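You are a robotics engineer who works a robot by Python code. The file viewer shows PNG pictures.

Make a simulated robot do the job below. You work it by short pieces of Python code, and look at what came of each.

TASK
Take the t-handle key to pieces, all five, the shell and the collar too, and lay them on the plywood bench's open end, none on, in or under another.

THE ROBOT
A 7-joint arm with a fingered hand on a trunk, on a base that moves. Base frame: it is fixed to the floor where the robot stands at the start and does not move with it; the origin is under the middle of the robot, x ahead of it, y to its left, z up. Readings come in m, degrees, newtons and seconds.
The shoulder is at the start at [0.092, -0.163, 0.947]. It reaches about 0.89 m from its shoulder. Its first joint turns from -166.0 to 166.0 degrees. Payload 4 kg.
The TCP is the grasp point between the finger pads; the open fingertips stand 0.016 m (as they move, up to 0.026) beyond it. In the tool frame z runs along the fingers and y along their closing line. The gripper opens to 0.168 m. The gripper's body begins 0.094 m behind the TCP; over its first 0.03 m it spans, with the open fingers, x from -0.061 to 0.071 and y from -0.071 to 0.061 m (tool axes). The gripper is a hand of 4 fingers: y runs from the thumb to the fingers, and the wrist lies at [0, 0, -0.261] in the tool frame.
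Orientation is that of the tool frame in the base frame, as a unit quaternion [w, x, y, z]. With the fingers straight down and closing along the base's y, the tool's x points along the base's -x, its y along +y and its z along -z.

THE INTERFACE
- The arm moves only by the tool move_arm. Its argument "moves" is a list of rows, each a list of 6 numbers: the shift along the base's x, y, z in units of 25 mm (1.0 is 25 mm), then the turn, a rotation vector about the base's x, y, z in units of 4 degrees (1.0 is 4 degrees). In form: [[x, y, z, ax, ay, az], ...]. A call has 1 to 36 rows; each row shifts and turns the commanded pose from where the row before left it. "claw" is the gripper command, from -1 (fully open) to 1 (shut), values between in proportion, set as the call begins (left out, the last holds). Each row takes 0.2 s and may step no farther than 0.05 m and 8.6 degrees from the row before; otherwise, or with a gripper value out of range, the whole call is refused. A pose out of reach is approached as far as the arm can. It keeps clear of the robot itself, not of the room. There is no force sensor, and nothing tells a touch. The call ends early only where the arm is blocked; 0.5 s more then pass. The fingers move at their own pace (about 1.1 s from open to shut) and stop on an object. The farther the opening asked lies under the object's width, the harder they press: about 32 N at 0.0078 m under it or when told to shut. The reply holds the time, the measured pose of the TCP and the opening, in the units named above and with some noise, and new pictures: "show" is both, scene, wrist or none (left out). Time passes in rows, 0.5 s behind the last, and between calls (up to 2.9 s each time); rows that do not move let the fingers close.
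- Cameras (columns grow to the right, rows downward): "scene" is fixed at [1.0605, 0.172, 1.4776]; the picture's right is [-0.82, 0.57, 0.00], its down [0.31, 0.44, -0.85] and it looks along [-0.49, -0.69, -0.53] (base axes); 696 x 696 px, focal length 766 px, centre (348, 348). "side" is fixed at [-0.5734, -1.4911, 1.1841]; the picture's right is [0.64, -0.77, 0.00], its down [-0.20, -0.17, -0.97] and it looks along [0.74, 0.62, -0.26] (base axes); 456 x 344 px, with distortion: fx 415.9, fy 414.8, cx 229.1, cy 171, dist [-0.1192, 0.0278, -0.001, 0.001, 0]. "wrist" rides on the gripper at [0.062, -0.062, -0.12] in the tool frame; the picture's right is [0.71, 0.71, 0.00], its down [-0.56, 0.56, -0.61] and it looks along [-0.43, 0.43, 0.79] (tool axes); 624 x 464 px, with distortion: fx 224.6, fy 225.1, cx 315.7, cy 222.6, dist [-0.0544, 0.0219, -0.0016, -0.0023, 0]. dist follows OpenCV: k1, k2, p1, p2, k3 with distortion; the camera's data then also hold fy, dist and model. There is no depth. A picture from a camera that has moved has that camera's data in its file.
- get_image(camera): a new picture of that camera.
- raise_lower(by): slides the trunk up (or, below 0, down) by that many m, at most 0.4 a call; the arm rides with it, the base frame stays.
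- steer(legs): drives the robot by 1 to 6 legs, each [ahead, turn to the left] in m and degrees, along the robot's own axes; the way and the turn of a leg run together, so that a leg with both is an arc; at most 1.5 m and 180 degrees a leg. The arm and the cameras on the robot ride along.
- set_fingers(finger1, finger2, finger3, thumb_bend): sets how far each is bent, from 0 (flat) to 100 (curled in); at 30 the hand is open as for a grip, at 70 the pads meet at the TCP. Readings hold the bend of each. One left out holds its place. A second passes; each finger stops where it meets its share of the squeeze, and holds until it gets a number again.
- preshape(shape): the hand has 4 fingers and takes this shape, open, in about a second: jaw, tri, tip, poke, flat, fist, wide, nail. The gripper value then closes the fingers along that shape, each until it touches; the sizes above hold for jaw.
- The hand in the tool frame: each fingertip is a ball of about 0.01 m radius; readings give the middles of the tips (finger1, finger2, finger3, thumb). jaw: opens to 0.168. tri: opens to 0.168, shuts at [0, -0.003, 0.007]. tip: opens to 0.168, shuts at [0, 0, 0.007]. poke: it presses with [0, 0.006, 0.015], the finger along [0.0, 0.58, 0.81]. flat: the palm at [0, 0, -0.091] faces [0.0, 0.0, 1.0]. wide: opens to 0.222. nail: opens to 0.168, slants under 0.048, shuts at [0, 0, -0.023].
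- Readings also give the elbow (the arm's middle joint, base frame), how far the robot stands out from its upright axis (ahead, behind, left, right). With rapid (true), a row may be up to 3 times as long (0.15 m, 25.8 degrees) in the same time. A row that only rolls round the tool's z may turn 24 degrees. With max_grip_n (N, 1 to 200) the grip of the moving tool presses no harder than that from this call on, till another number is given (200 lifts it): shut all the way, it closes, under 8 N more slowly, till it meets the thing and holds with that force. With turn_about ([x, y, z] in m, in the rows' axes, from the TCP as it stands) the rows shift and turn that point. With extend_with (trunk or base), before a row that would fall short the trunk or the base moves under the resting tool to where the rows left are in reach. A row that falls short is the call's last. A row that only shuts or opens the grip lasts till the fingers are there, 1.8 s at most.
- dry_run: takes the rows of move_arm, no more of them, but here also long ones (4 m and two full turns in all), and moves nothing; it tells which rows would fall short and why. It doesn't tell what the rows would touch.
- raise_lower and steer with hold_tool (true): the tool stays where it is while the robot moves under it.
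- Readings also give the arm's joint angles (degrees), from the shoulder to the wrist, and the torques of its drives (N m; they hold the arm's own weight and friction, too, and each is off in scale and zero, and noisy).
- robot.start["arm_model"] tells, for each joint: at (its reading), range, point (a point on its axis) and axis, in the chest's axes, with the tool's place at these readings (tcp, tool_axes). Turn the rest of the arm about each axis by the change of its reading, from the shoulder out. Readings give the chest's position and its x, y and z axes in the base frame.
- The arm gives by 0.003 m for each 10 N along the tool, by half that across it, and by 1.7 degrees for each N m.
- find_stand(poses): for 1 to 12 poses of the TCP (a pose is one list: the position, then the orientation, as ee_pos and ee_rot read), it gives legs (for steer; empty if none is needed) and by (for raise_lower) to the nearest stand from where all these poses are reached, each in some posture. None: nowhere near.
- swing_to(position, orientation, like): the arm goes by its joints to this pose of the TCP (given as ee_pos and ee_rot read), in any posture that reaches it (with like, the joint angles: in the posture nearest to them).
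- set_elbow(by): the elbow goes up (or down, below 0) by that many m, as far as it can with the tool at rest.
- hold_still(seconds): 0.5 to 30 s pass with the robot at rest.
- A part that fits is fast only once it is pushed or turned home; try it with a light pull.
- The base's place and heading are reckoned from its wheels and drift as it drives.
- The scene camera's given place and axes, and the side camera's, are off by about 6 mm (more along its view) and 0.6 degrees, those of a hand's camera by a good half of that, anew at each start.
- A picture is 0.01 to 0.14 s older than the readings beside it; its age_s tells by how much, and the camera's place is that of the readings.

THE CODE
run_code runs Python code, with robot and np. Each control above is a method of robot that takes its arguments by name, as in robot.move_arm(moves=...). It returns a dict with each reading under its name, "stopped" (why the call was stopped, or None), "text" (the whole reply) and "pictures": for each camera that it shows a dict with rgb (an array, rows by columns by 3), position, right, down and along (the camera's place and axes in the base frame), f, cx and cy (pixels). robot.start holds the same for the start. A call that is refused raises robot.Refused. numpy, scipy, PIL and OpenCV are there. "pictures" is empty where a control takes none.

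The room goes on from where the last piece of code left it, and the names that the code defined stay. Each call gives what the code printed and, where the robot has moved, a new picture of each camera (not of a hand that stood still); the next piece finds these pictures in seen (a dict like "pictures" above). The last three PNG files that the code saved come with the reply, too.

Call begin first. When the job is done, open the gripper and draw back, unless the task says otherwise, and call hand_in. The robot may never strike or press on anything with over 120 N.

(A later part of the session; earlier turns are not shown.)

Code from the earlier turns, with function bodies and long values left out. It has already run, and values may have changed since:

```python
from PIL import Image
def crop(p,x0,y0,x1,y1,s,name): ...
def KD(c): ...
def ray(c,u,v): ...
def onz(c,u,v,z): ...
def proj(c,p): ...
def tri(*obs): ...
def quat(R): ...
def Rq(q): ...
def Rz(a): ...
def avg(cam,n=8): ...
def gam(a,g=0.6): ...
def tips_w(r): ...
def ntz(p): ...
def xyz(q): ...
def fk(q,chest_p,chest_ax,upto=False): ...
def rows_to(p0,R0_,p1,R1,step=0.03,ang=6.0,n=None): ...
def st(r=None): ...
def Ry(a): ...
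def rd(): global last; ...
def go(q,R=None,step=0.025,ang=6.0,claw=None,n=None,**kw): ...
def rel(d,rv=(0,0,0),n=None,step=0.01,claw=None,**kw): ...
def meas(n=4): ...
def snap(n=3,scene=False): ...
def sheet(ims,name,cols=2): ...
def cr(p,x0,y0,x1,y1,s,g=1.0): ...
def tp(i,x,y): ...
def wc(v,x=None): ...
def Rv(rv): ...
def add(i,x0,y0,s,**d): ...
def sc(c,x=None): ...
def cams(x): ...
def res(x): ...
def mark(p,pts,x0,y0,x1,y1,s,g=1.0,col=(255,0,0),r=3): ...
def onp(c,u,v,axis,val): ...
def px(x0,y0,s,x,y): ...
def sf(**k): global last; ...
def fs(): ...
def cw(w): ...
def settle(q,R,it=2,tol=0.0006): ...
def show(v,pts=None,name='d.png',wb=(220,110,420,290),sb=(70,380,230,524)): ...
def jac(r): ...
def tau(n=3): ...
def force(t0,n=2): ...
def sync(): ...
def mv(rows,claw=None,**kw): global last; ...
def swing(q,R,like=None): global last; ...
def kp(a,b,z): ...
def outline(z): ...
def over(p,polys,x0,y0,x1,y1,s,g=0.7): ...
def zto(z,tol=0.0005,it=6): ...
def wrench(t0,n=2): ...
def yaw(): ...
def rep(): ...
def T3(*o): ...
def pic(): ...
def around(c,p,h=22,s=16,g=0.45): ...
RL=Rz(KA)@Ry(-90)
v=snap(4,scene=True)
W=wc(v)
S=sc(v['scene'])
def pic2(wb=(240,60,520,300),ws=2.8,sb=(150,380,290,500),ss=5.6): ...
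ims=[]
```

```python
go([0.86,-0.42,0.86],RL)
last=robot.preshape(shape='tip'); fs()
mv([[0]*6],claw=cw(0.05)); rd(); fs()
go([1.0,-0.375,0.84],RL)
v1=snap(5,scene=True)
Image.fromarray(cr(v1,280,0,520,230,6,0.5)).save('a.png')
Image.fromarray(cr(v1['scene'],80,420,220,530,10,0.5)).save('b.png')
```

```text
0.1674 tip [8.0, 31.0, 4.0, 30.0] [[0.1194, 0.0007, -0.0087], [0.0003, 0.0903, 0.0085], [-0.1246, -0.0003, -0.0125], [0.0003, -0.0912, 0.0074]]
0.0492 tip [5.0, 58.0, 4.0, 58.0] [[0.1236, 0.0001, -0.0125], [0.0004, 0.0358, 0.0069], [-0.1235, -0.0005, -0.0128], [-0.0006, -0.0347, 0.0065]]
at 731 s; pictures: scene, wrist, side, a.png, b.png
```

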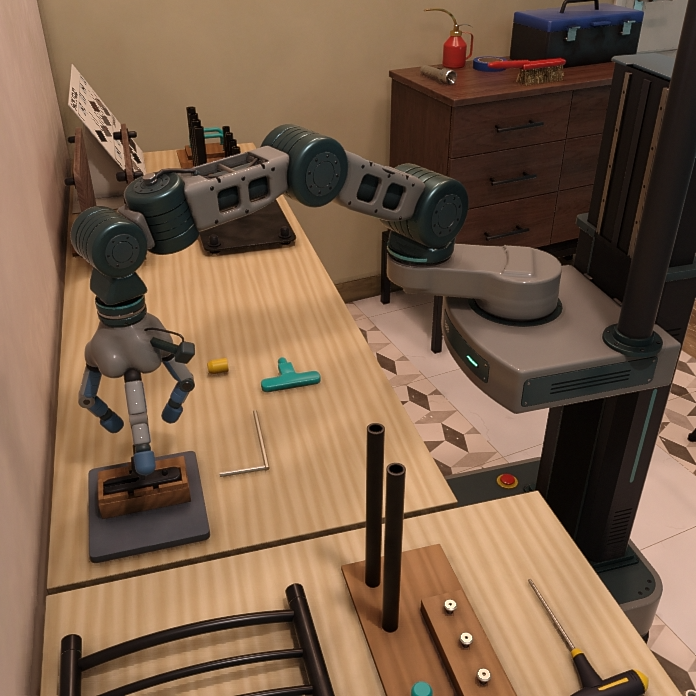

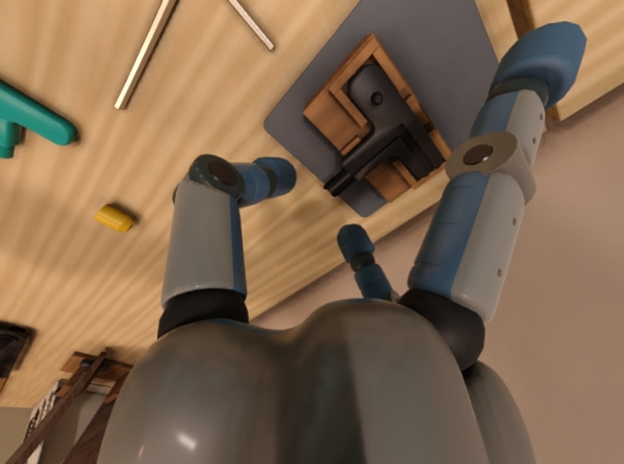

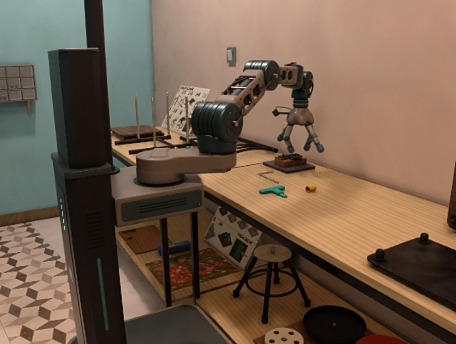

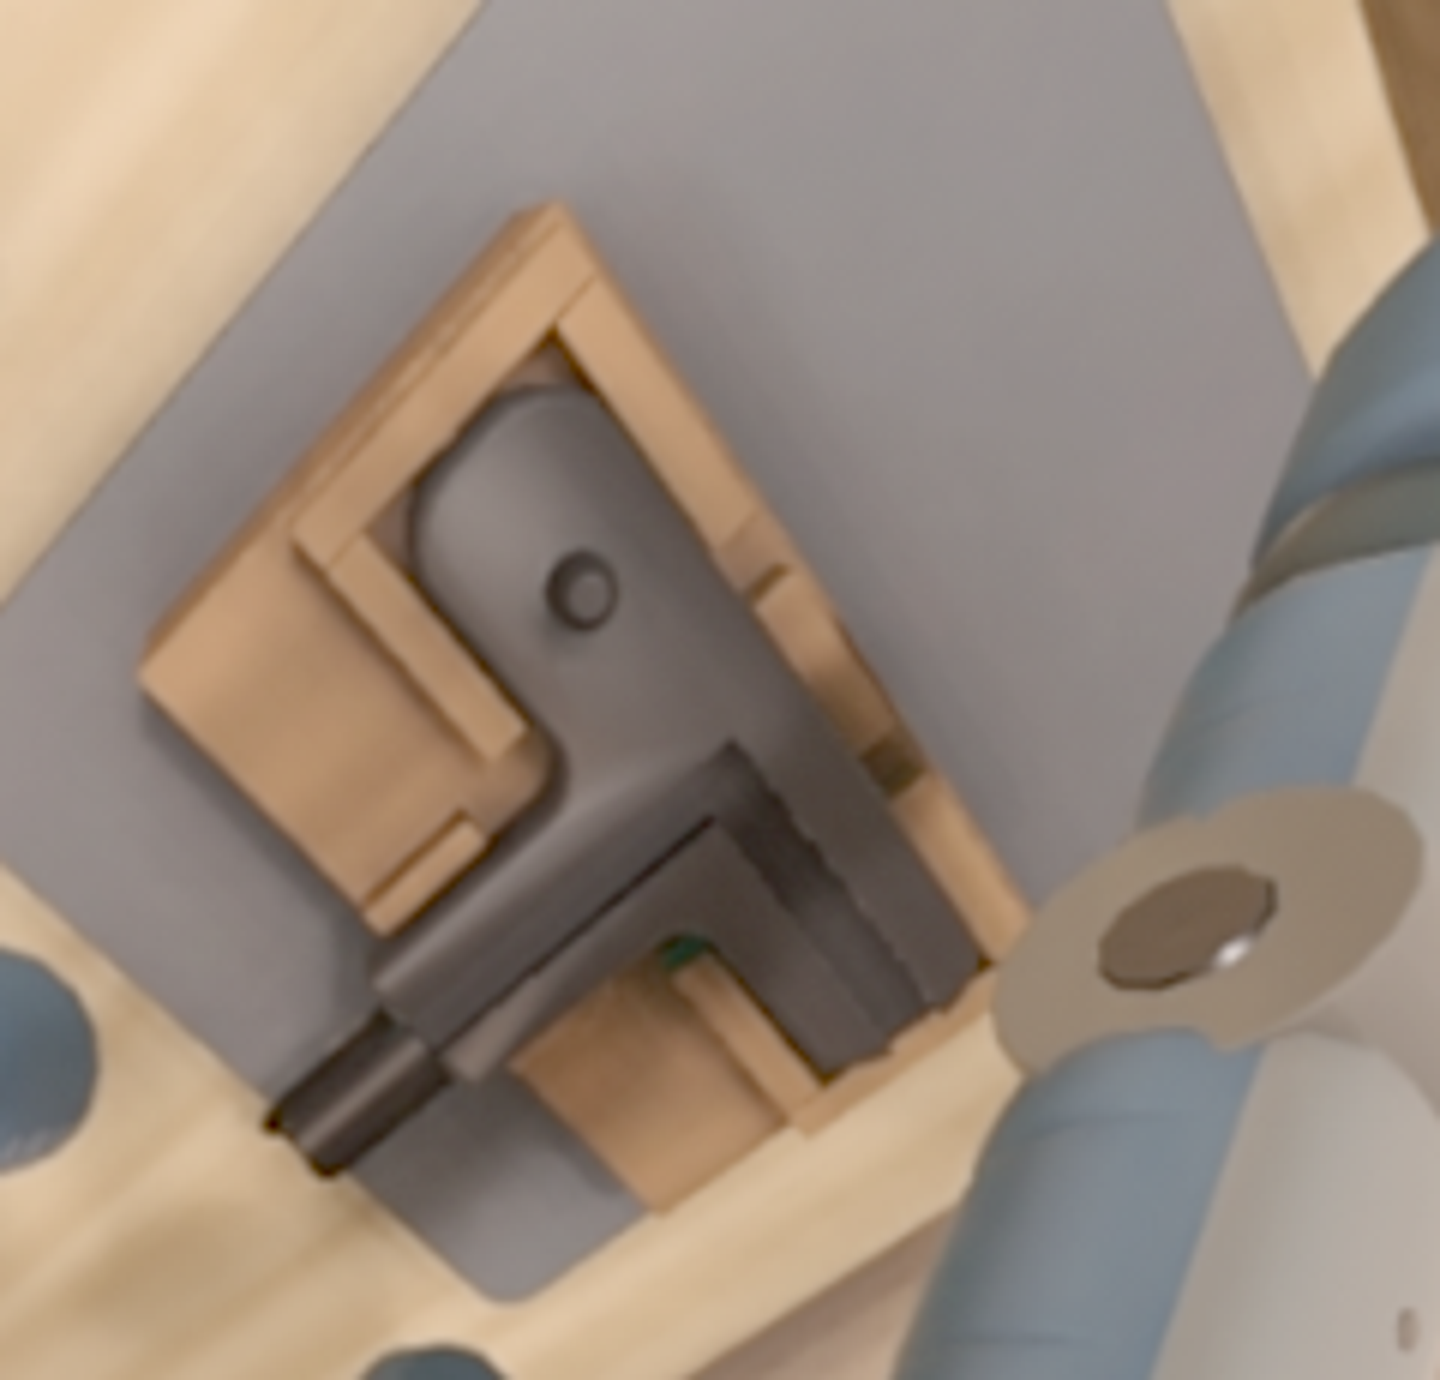

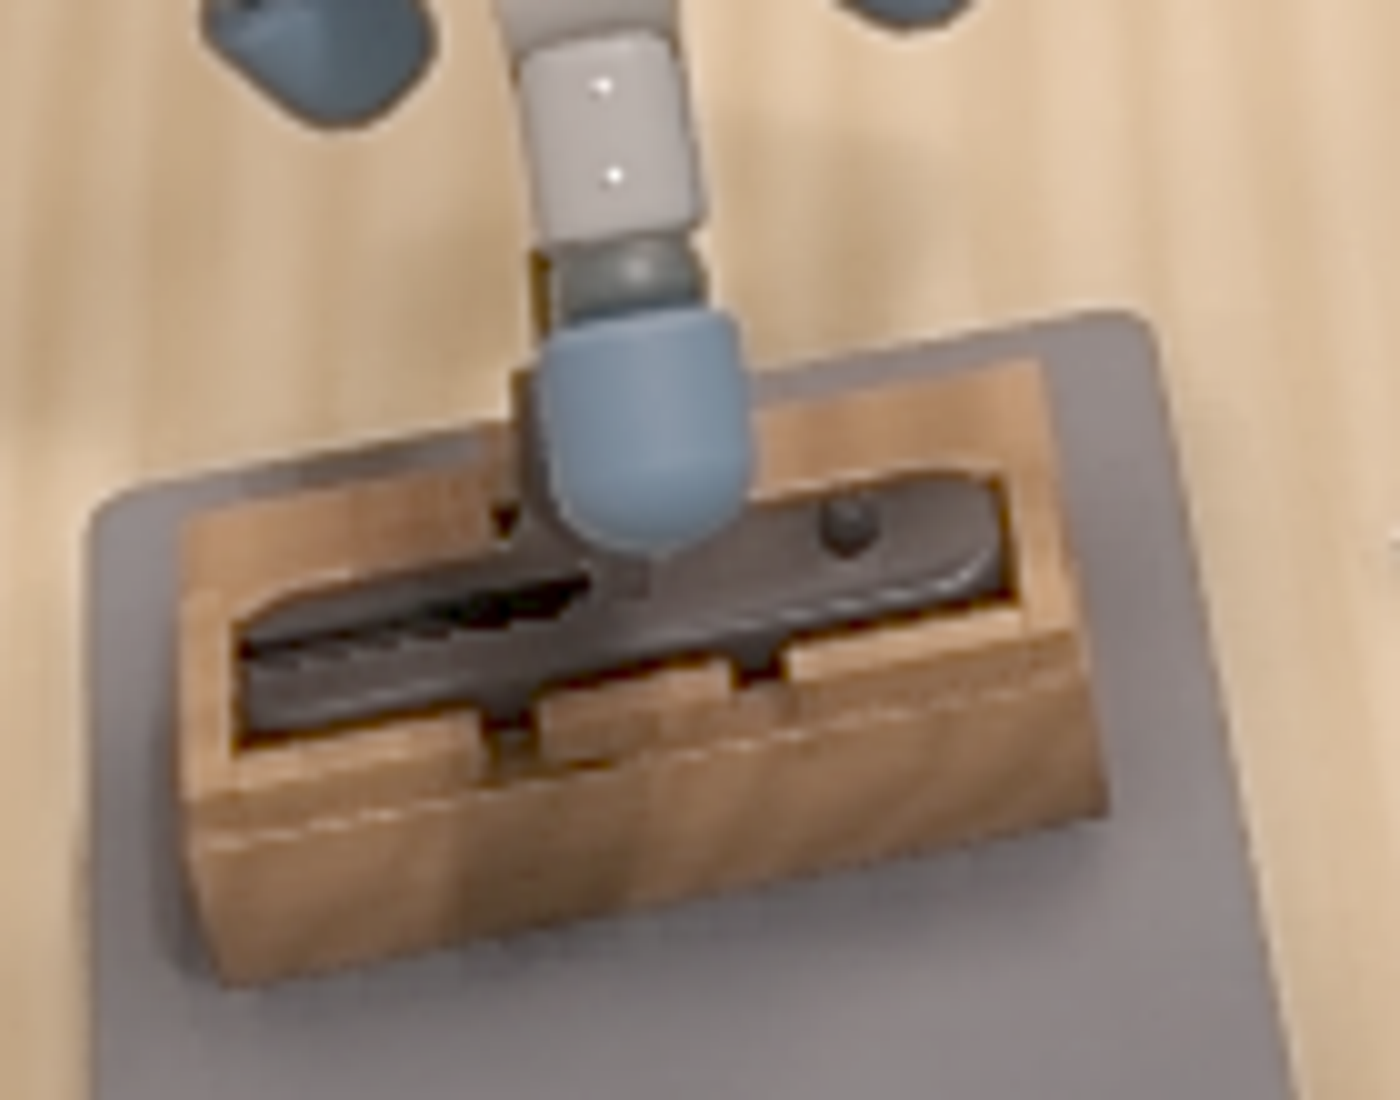

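```python
W=wc(v1)
for nm,(x,y) in dict(sp1=(272,1118),sp2=(330,1172),sh1=(376,985),sh2=(468,1080),sb1=(385,1010),sb2=(445,1062),gr=(733,742)).items():
    print(nm,onp(W,*px(280,0,6,x,y),2,0.7955))
print(ntz(v1['tcp']))
sf(finger1=60,finger2=60,thumb_bend=60); fs()
go([1.0135,-0.375,0.86],RL)
for i in range(3): sf(finger1=85); 
fs()
sf(finger2=62,thumb_bend=62); fs()
```

```text
sp1 [ 1.0064 -0.3719  0.7955]
sp2 [ 1.0188 -0.3722  0.7955]
sh1 [ 1.0021 -0.3481  0.7955]
sh2 [ 1.0218 -0.3485  0.7955]
sb1 [ 1.0057 -0.3497  0.7955]
sb2 [ 1.0174 -0.349   0.7955]
gr [ 1.01   -0.297   0.7955]
[ 1.0002 -0.3743  0.8376]
0.0939 fingers [21.0, 60.0, 4.0, 60.0] [[0.1033, 0.0, 0.0021], [-0.0003, 0.0315, 0.0074], [-0.1235, -0.0005, -0.0128], [-0.0004, -0.0305, 0.0072]]
0.0163 fingers [72.0, 60.0, 4.0, 60.0] [[0.0068, 0.0007, 0.0029], [-0.0003, 0.0315, 0.0074], [-0.1235, -0.0005, -0.0128], [-0.0004, -0.0305, 0.0072]]
0.0193 fingers [82.0, 62.0, 4.0, 62.0] [[-0.0125, 0.0004, -0.0111], [0.0, 0.0262, 0.0074], [-0.1235, -0.0005, -0.0128], [0.0002, -0.0262, 0.0077]]
at 738 s; pictures: scene, wrist, side
```

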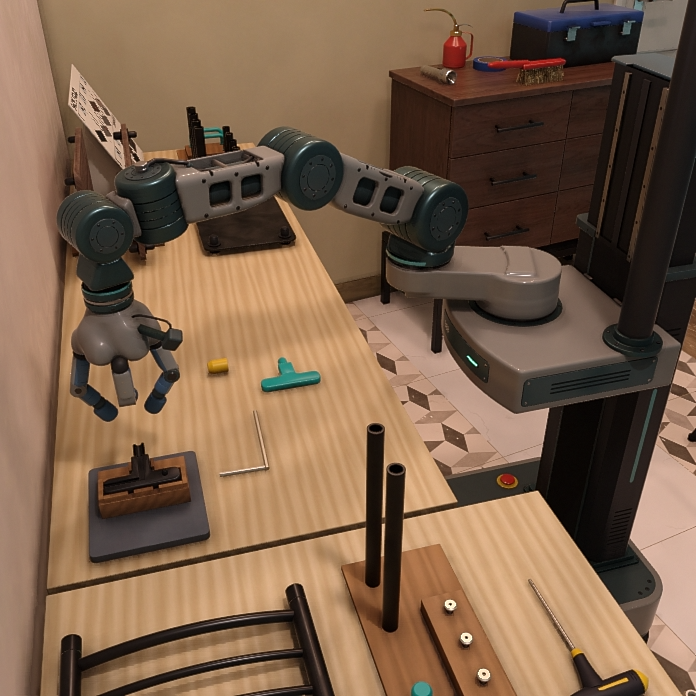

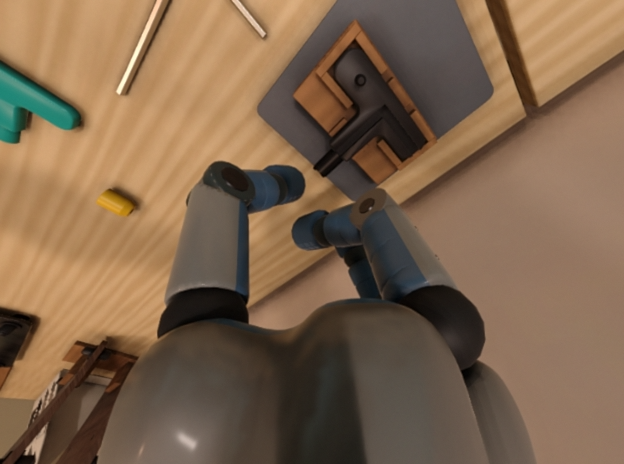

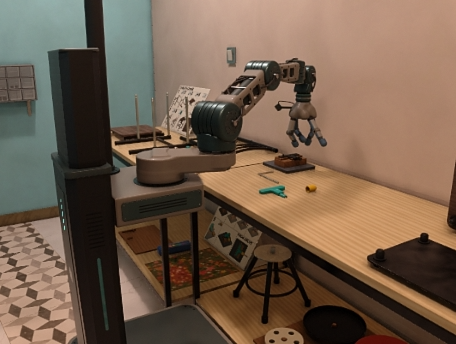

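```python
sf(finger1=84); rd(); fs()
go([1.0125,-0.360,0.82],RL,step=0.01)
t0=tau(); rep()
go([1.0125,-0.360,0.804],RL,step=0.004); rep()
go([1.0125,-0.360,0.797],RL,step=0.002); rep(); fs()
v=snap(3,scene=True); print(ntz(v['tcp']))
show(v,[[1.0125,-0.372,0.7955],[1.0125,-0.3485,0.7955]],'d.png',wb=(260,130,400,260),sb=(90,400,200,500))
```

```text
0.0231 fingers [84.0, 62.0, 4.0, 62.0] [[-0.0141, 0.0001, -0.0168], [0.0, 0.0262, 0.0074], [-0.1235, -0.0005, -0.0128], [0.0002, -0.0262, 0.0077]]
[ 1.0124 -0.359   0.82  ] cz 0.82 yaw -45.52 W [-0.01  0.14 -0.07  0.   -0.   -0.03] t7 0.02 0.0231
[ 1.0127 -0.3595  0.8026] cz 0.804 yaw -45.52 W [ 0.02  0.02  0.24 -0.   -0.   -0.  ] t7 -0.01 0.0231
[ 1.0125 -0.3609  0.7954] cz 0.797 yaw -45.52 W [ 0.03  0.08  0.02 -0.   -0.   -0.01] t7 0.01 0.0231
0.0231 fingers [84.0, 62.0, 4.0, 62.0] [[-0.0141, 0.0001, -0.0168], [0.0, 0.0262, 0.0074], [-0.1235, -0.0005, -0.0128], [0.0002, -0.0262, 0.0077]]
[ 1.0125 -0.3609  0.7954]
at 749 s; pictures: scene, wrist, side, d.png
```

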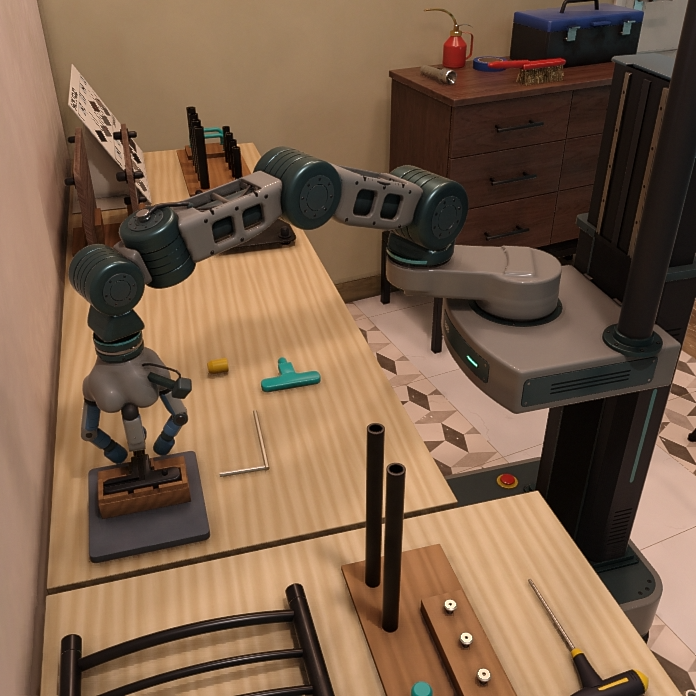

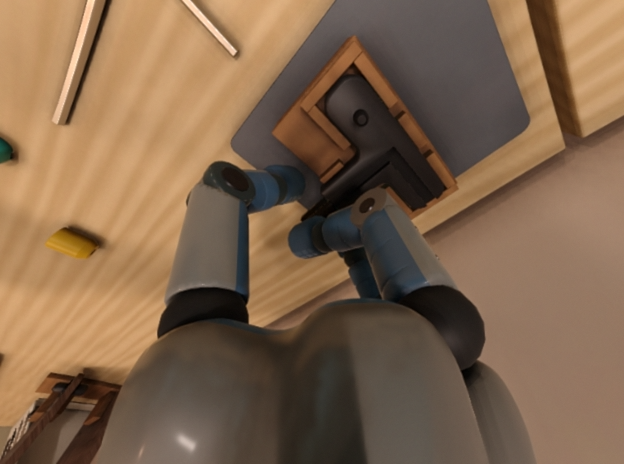

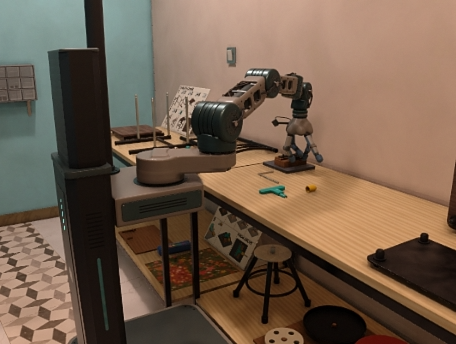

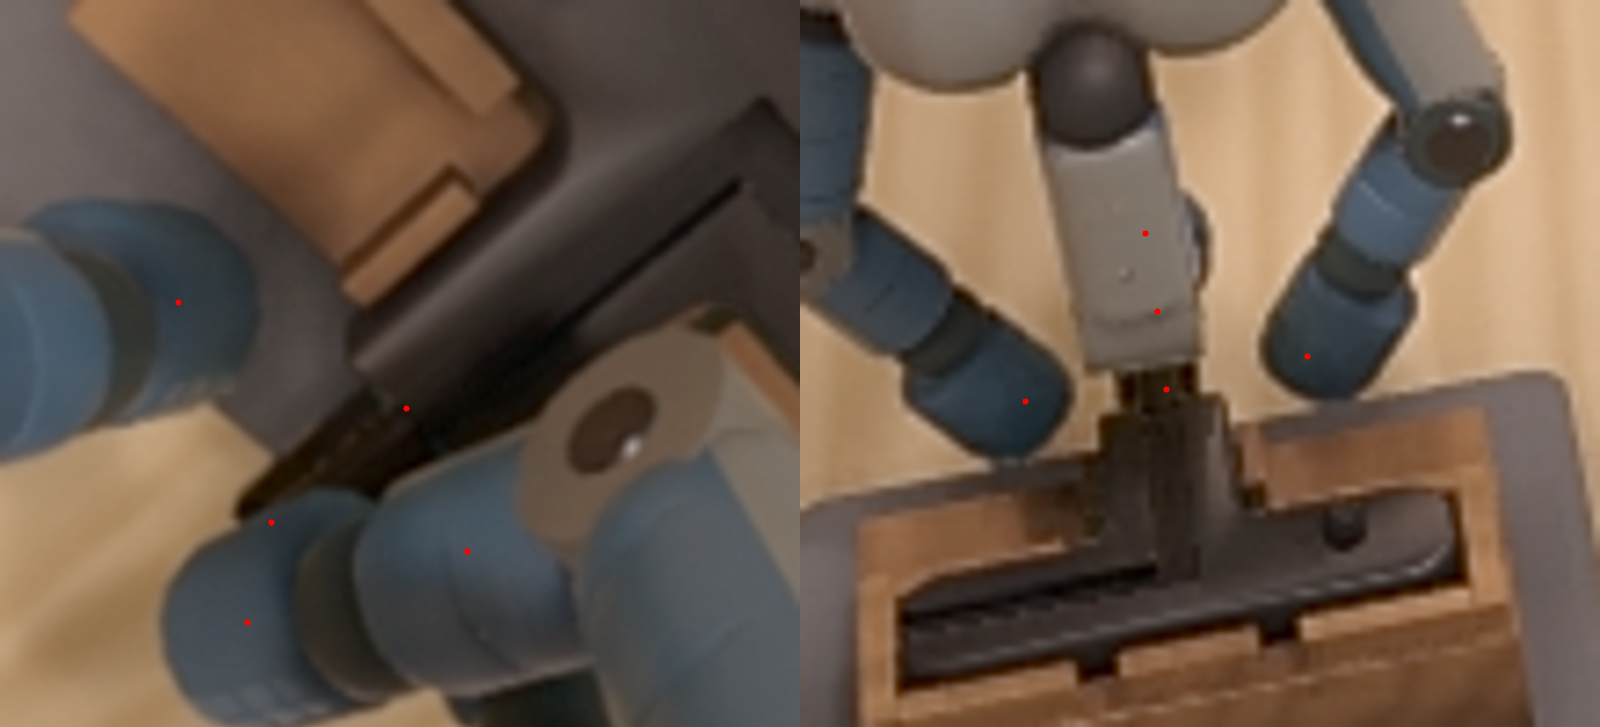

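```python
def pic3():
    pic2(wb=(260,20,480,270),ws=3.1,sb=(85,400,205,530),ss=5.95)
ims=[]
rel([0,0.001,-0.0015],n=1); rep()
sf(finger2=65,thumb_bend=65); fs()
sf(finger2=66.5,thumb_bend=66.5); fs(); rep(); pic3()
sf(finger2=67.5,thumb_bend=67.5); rd(); fs(); rep(); pic3()
sheet(ims,'a.png')
```

```text
[ 1.0126 -0.3583  0.7951] cz 0.7955 yaw -45.52 W [-0.02 -0.03  0.08  0.   -0.   -0.01] t7 0.01 0.0231
0.0194 fingers [84.0, 65.0, 4.0, 65.0] [[-0.0141, 0.0001, -0.0168], [0.0004, 0.0206, 0.0063], [-0.1235, -0.0005, -0.0128], [0.0001, -0.0202, 0.0068]]
0.0184 fingers [84.0, 66.0, 4.0, 66.0] [[-0.0141, 0.0001, -0.0168], [0.0, 0.0179, 0.0066], [-0.1235, -0.0005, -0.0128], [0.0005, -0.0179, 0.007]]
[ 1.0126 -0.3583  0.7951] cz 0.7955 yaw -45.52 W [ 0.02 -0.04  0.03 -0.   -0.   -0.  ] t7 0.01 0.0184
0.0173 fingers [84.0, 67.0, 4.0, 67.0] [[-0.0141, 0.0001, -0.0168], [-0.0002, 0.0159, 0.0076], [-0.1235, -0.0005, -0.0128], [-0.0002, -0.0164, 0.007]]
[ 1.0126 -0.3583  0.7951] cz 0.7955 yaw -45.52 W [-0.22  0.09  0.13 -0.   -0.   -0.02] t7 0.04 0.0173
at 756 s; pictures: scene, wrist, side, a.png
```

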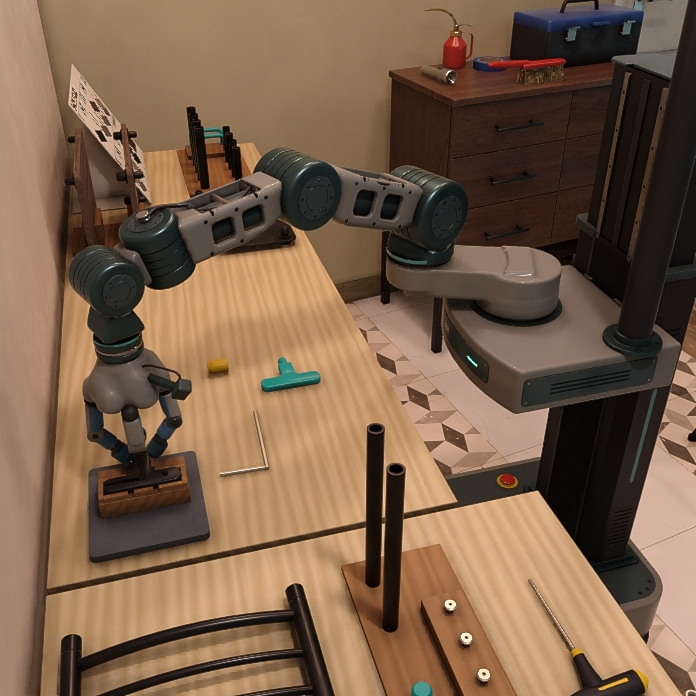

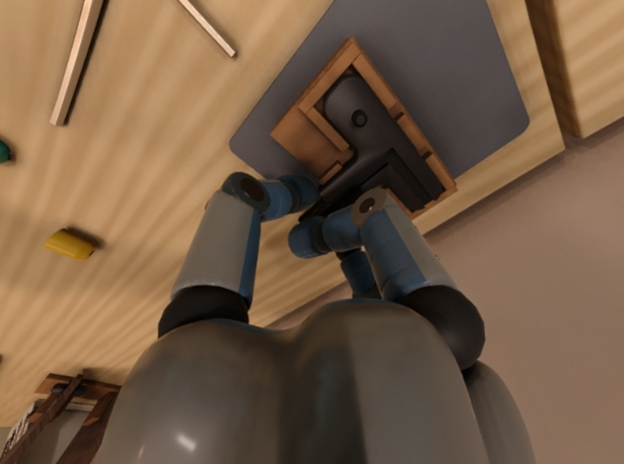

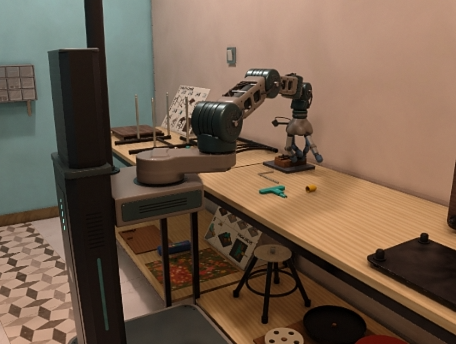

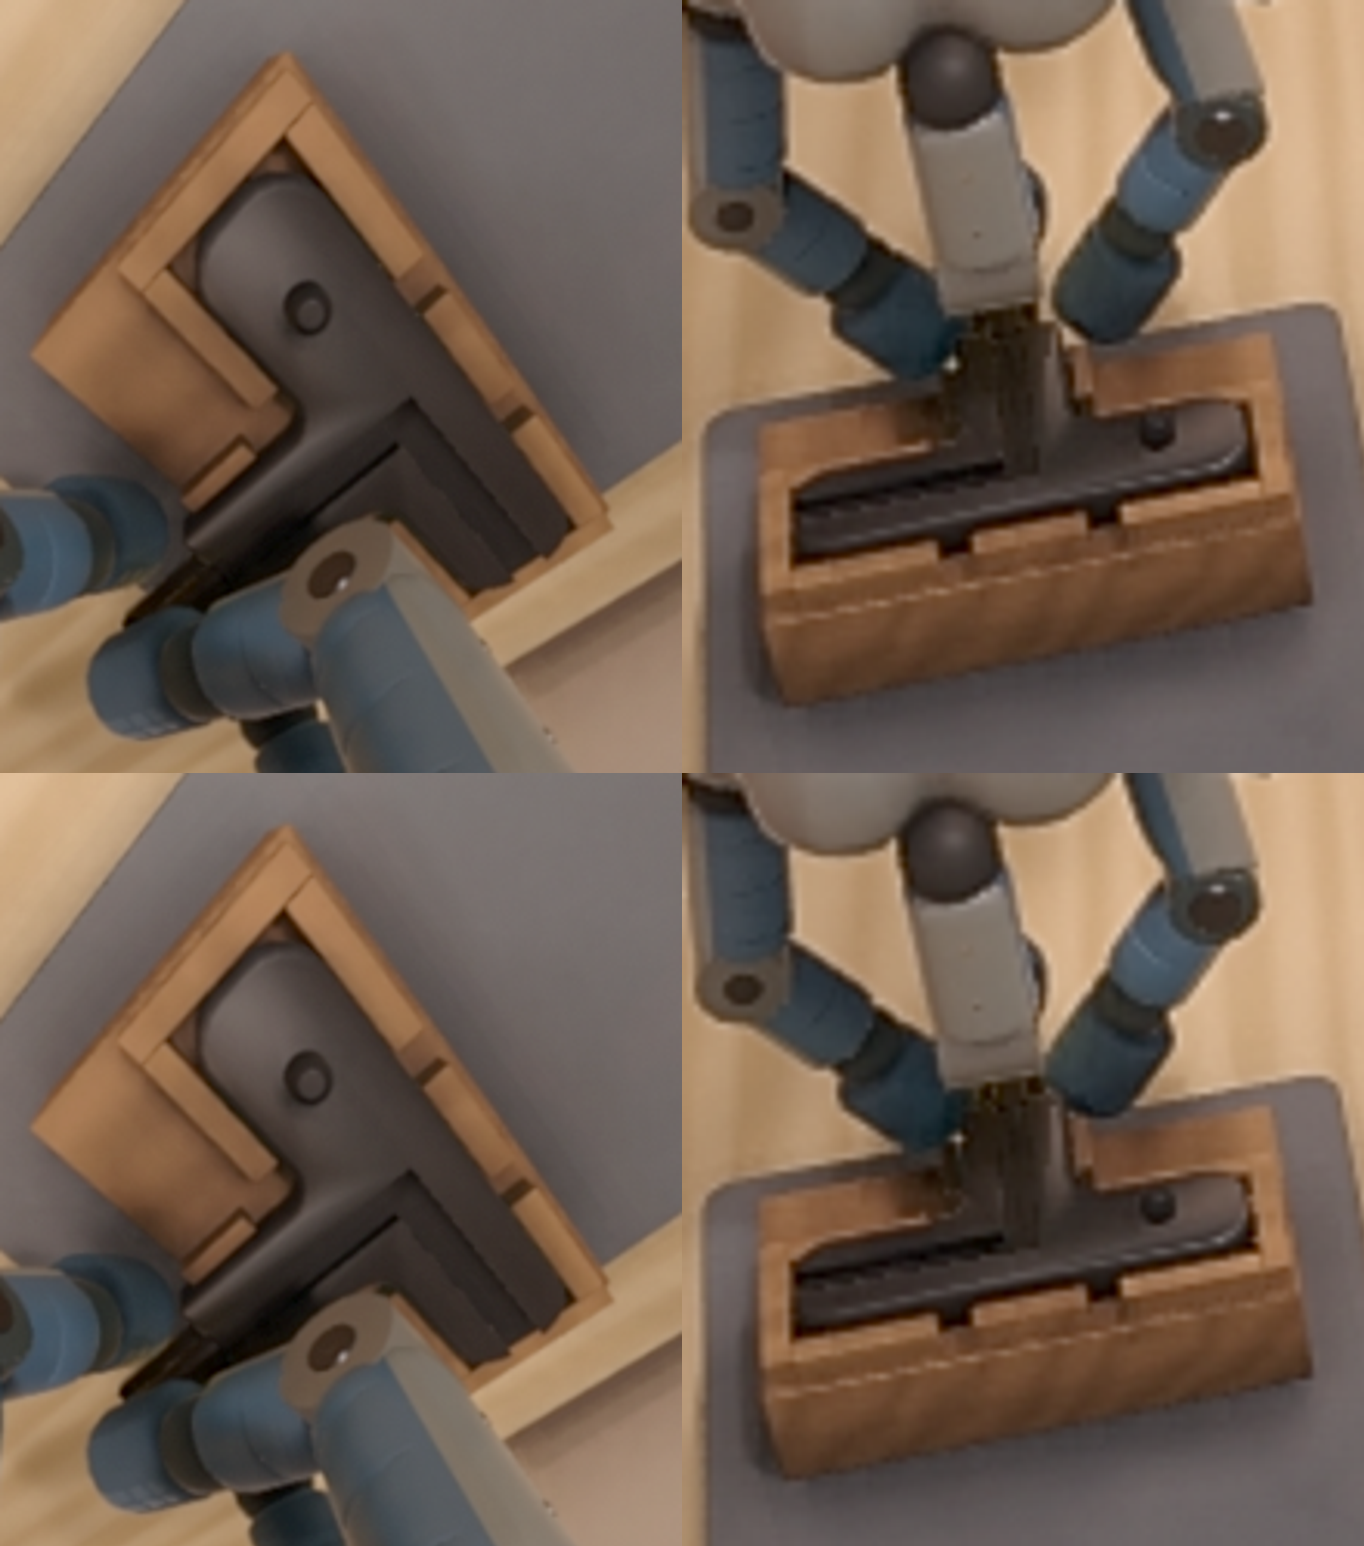

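```python
ims=[]
sf(finger1=82); fs(); sf(finger1=81); rd(); fs(); rep()
sf(finger2=68.5,thumb_bend=68.5); rd(); fs(); rep(); pic3()
sf(finger1=80); rd(); fs(); rep(); pic3()
sheet(ims,'a.png')
```

```text
0.0137 fingers [82.0, 67.0, 4.0, 67.0] [[-0.0115, -0.0002, -0.0135], [-0.0002, 0.0159, 0.0076], [-0.1235, -0.0005, -0.0128], [-0.0002, -0.0164, 0.007]]
0.0114 fingers [81.0, 67.0, 4.0, 67.0] [[-0.0106, -0.0001, -0.0122], [-0.0002, 0.0159, 0.0076], [-0.1235, -0.0005, -0.0128], [-0.0002, -0.0164, 0.007]]
[ 1.0126 -0.3583  0.7951] cz 0.7955 yaw -45.52 W [-0.08 -0.08  0.2  -0.    0.   -0.02] t7 0.02 0.0114
0.009 fingers [81.0, 67.0, 4.0, 67.0] [[-0.0106, -0.0001, -0.0122], [0.0003, 0.0144, 0.0065], [-0.1235, -0.0005, -0.0128], [-0.0004, -0.0131, 0.006]]
[ 1.0126 -0.3583  0.795 ] cz 0.7955 yaw -45.52 W [-0.05  0.02  0.03 -0.   -0.   -0.  ] t7 -0.01 0.009
0.0089 fingers [80.0, 68.0, 4.0, 66.0] [[-0.0104, 0.0, -0.0102], [0.0003, 0.0144, 0.0065], [-0.1235, -0.0005, -0.0128], [0.0002, -0.0149, 0.006]]
[ 1.0112 -0.3595  0.7946] cz 0.7955 yaw -45.52 W [-0.59  0.11  0.55 -0.   -0.   -0.01] t7 0.01 0.0089
at 764 s; pictures: scene, wrist, side, a.png
```

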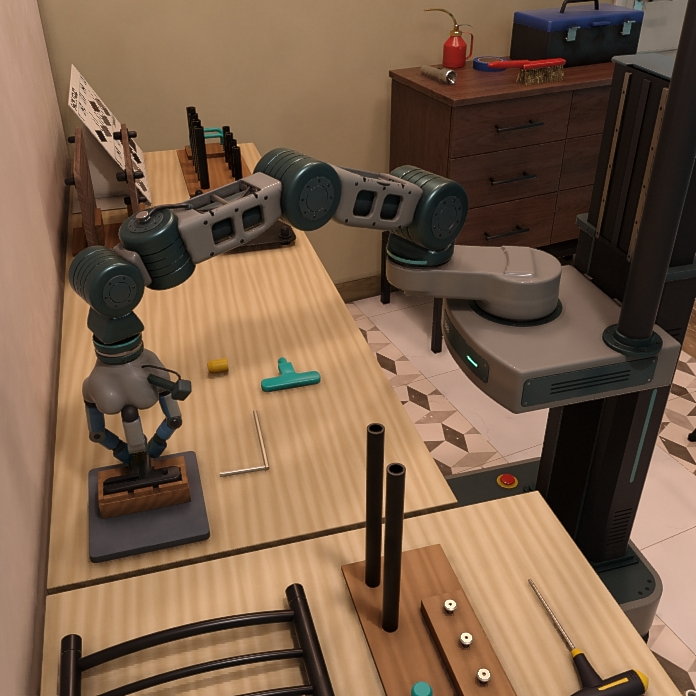

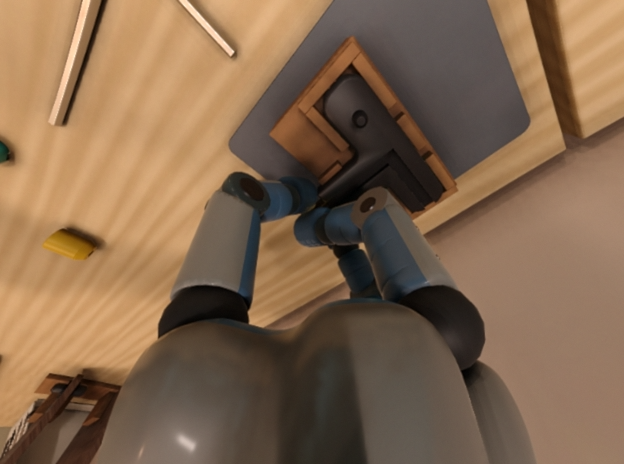

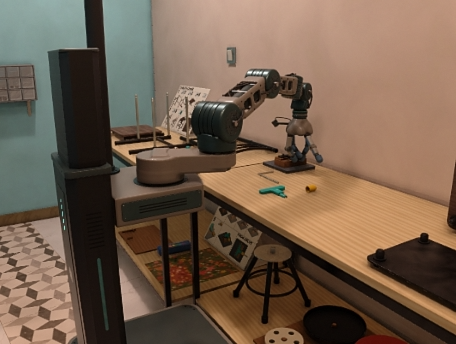

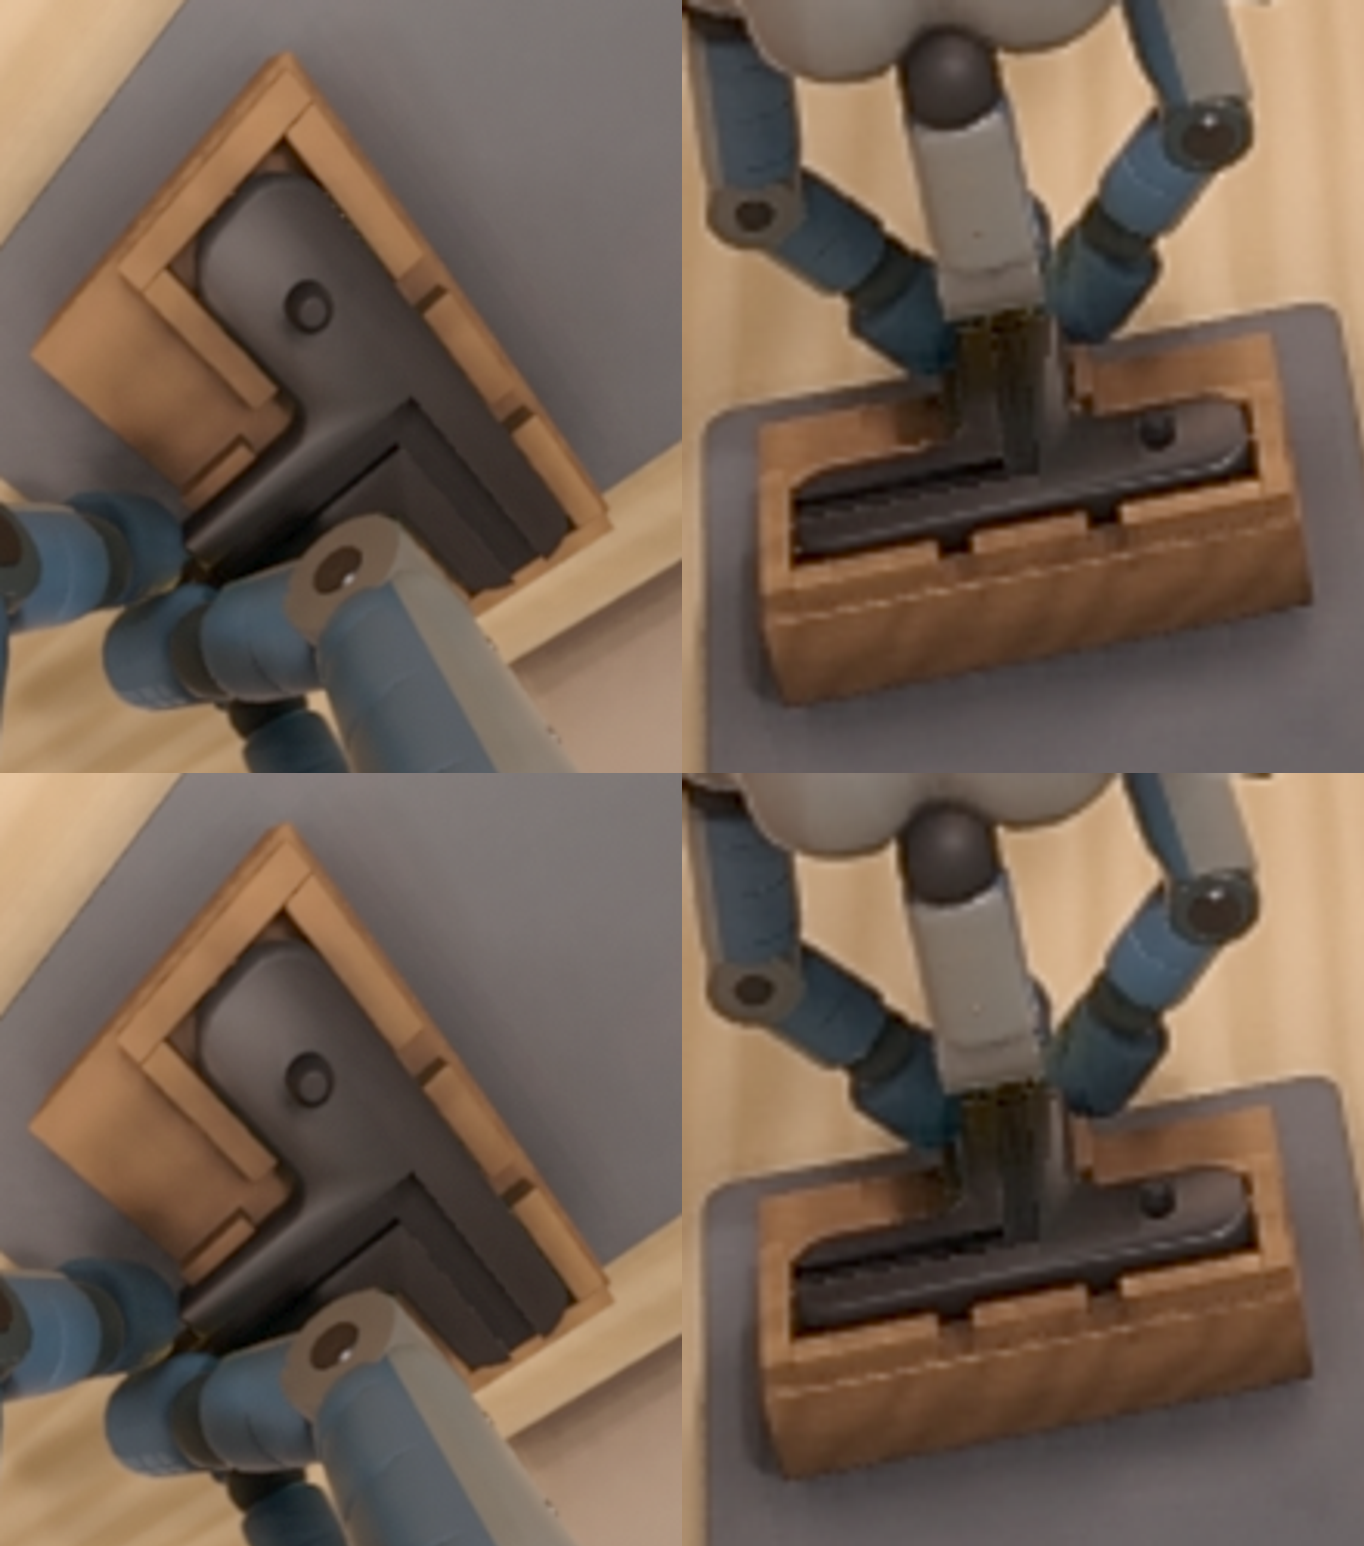

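```python
ims=[]
rel([0,0,0.004],n=4); rep(); fs(); pic3()
rel([0,0,0.004],n=4); rep(); fs(); pic3()
sheet(ims,'a.png')
```

```text
[ 1.0123 -0.3589  0.799 ] cz 0.7995 yaw -45.52 W [-0.2   0.09  0.26 -0.   -0.   -0.01] t7 -0.02 0.0089
0.0089 fingers [80.0, 68.0, 4.0, 66.0] [[-0.0104, 0.0, -0.0102], [0.0003, 0.0144, 0.0065], [-0.1235, -0.0005, -0.0128], [0.0002, -0.0149, 0.006]]
[ 1.0131 -0.3583  0.803 ] cz 0.8035 yaw -45.52 W [ 0.09  0.33  0.3   0.   -0.   -0.  ] t7 -0.03 0.009
0.009 fingers [80.0, 68.0, 4.0, 66.0] [[-0.0104, 0.0, -0.0102], [0.0003, 0.0144, 0.0065], [-0.1235, -0.0005, -0.0128], [0.0002, -0.0149, 0.006]]
at 769 s; pictures: scene, wrist, side, a.png
```

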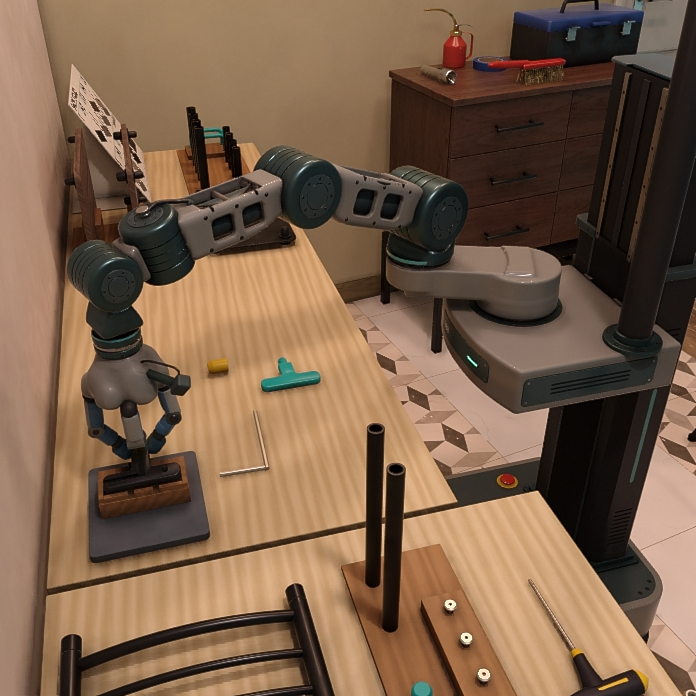

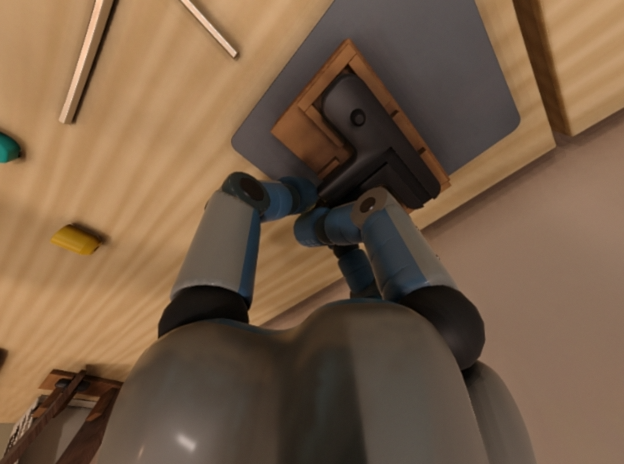

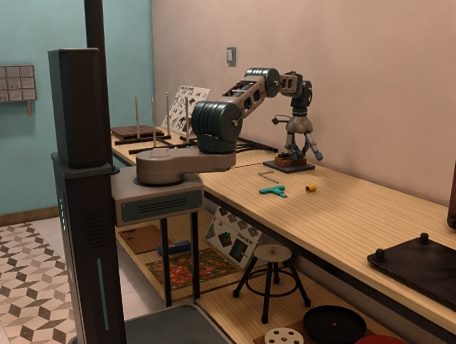

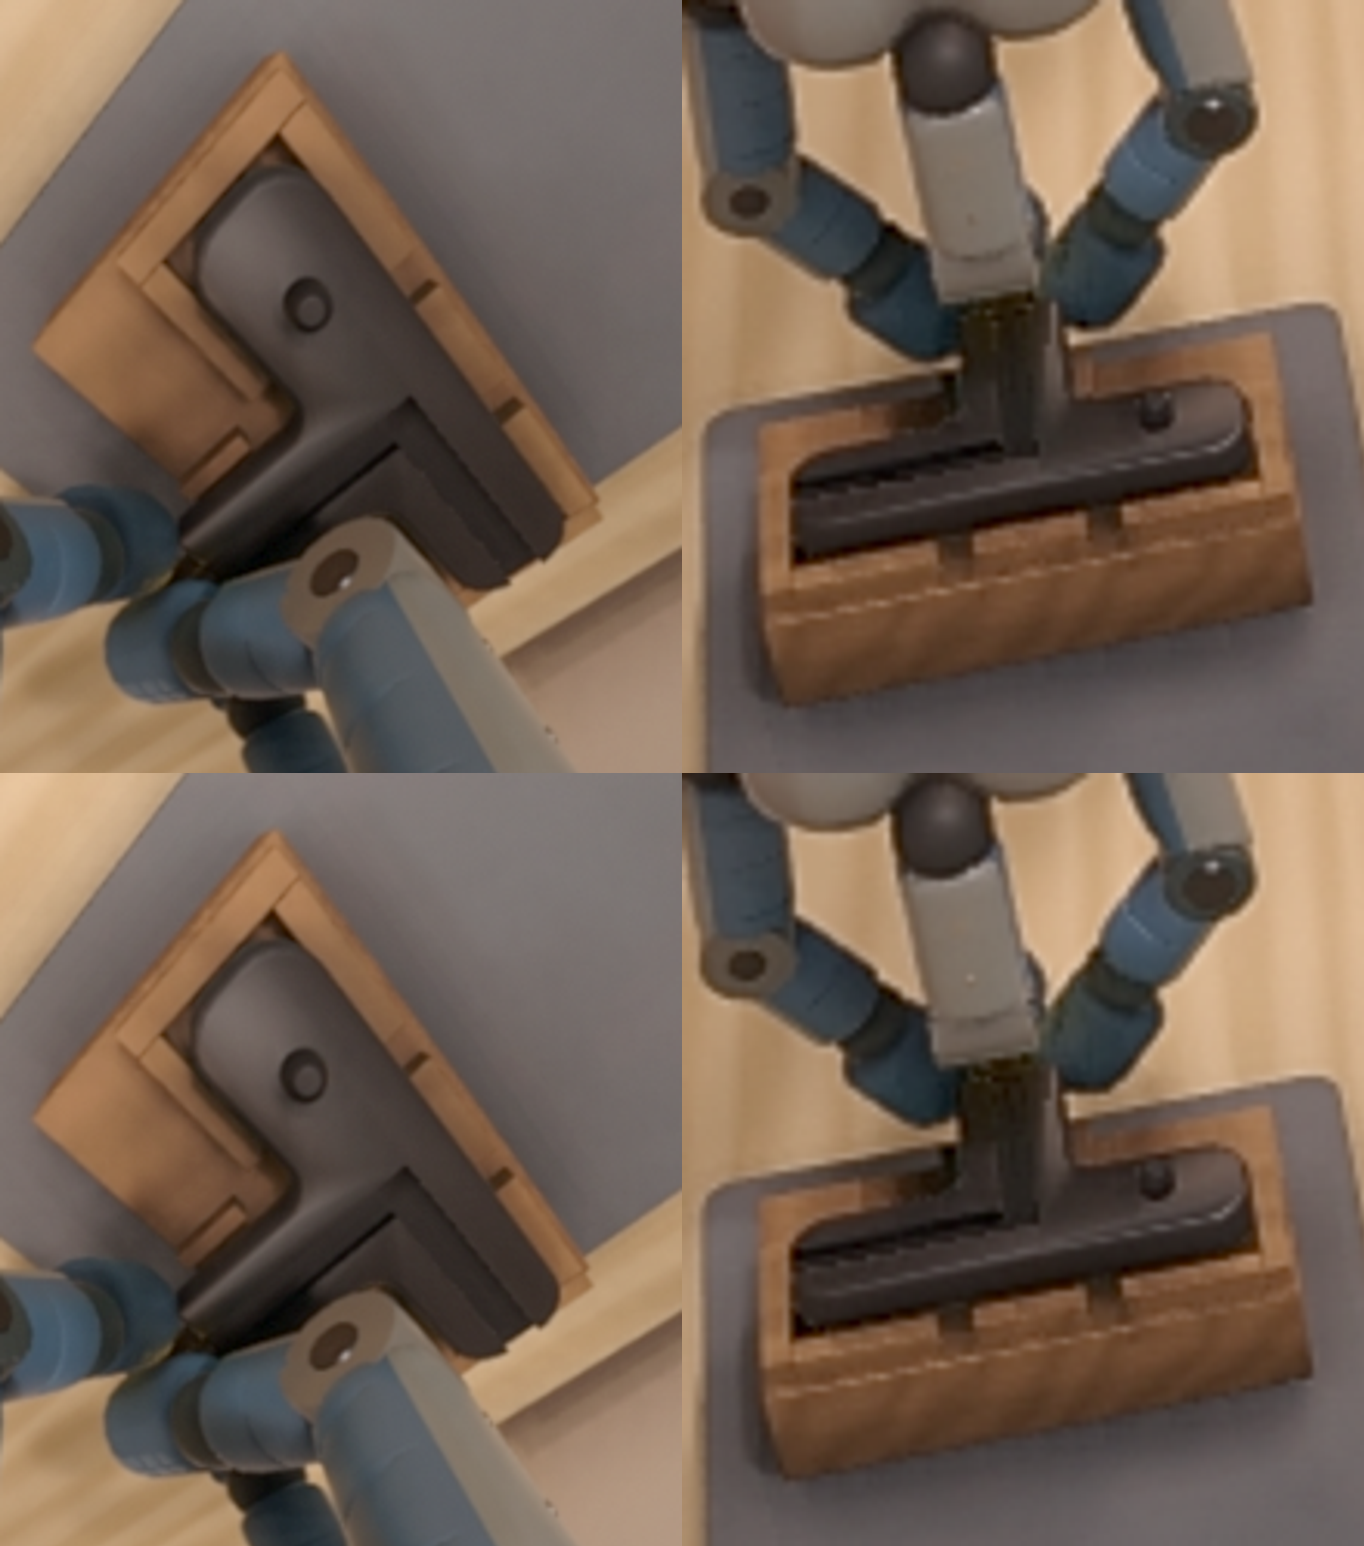

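```python
ims=[]
rel([0,0,0.008],n=5); rep(); fs(); pic3()
rd();rd();rd();rd(); pic3()
sheet(ims,'a.png')
```

```text
[ 1.0124 -0.3593  0.8096] cz 0.8115 yaw -45.52 W [ 0.09 -0.03 -0.05  0.    0.    0.01] t7 -0.01 0.009
0.009 fingers [80.0, 68.0, 4.0, 66.0] [[-0.0104, 0.0, -0.0102], [0.0003, 0.0144, 0.0065], [-0.1235, -0.0005, -0.0128], [0.0002, -0.0149, 0.006]]
at 773 s; pictures: scene, wrist, side, a.png
```

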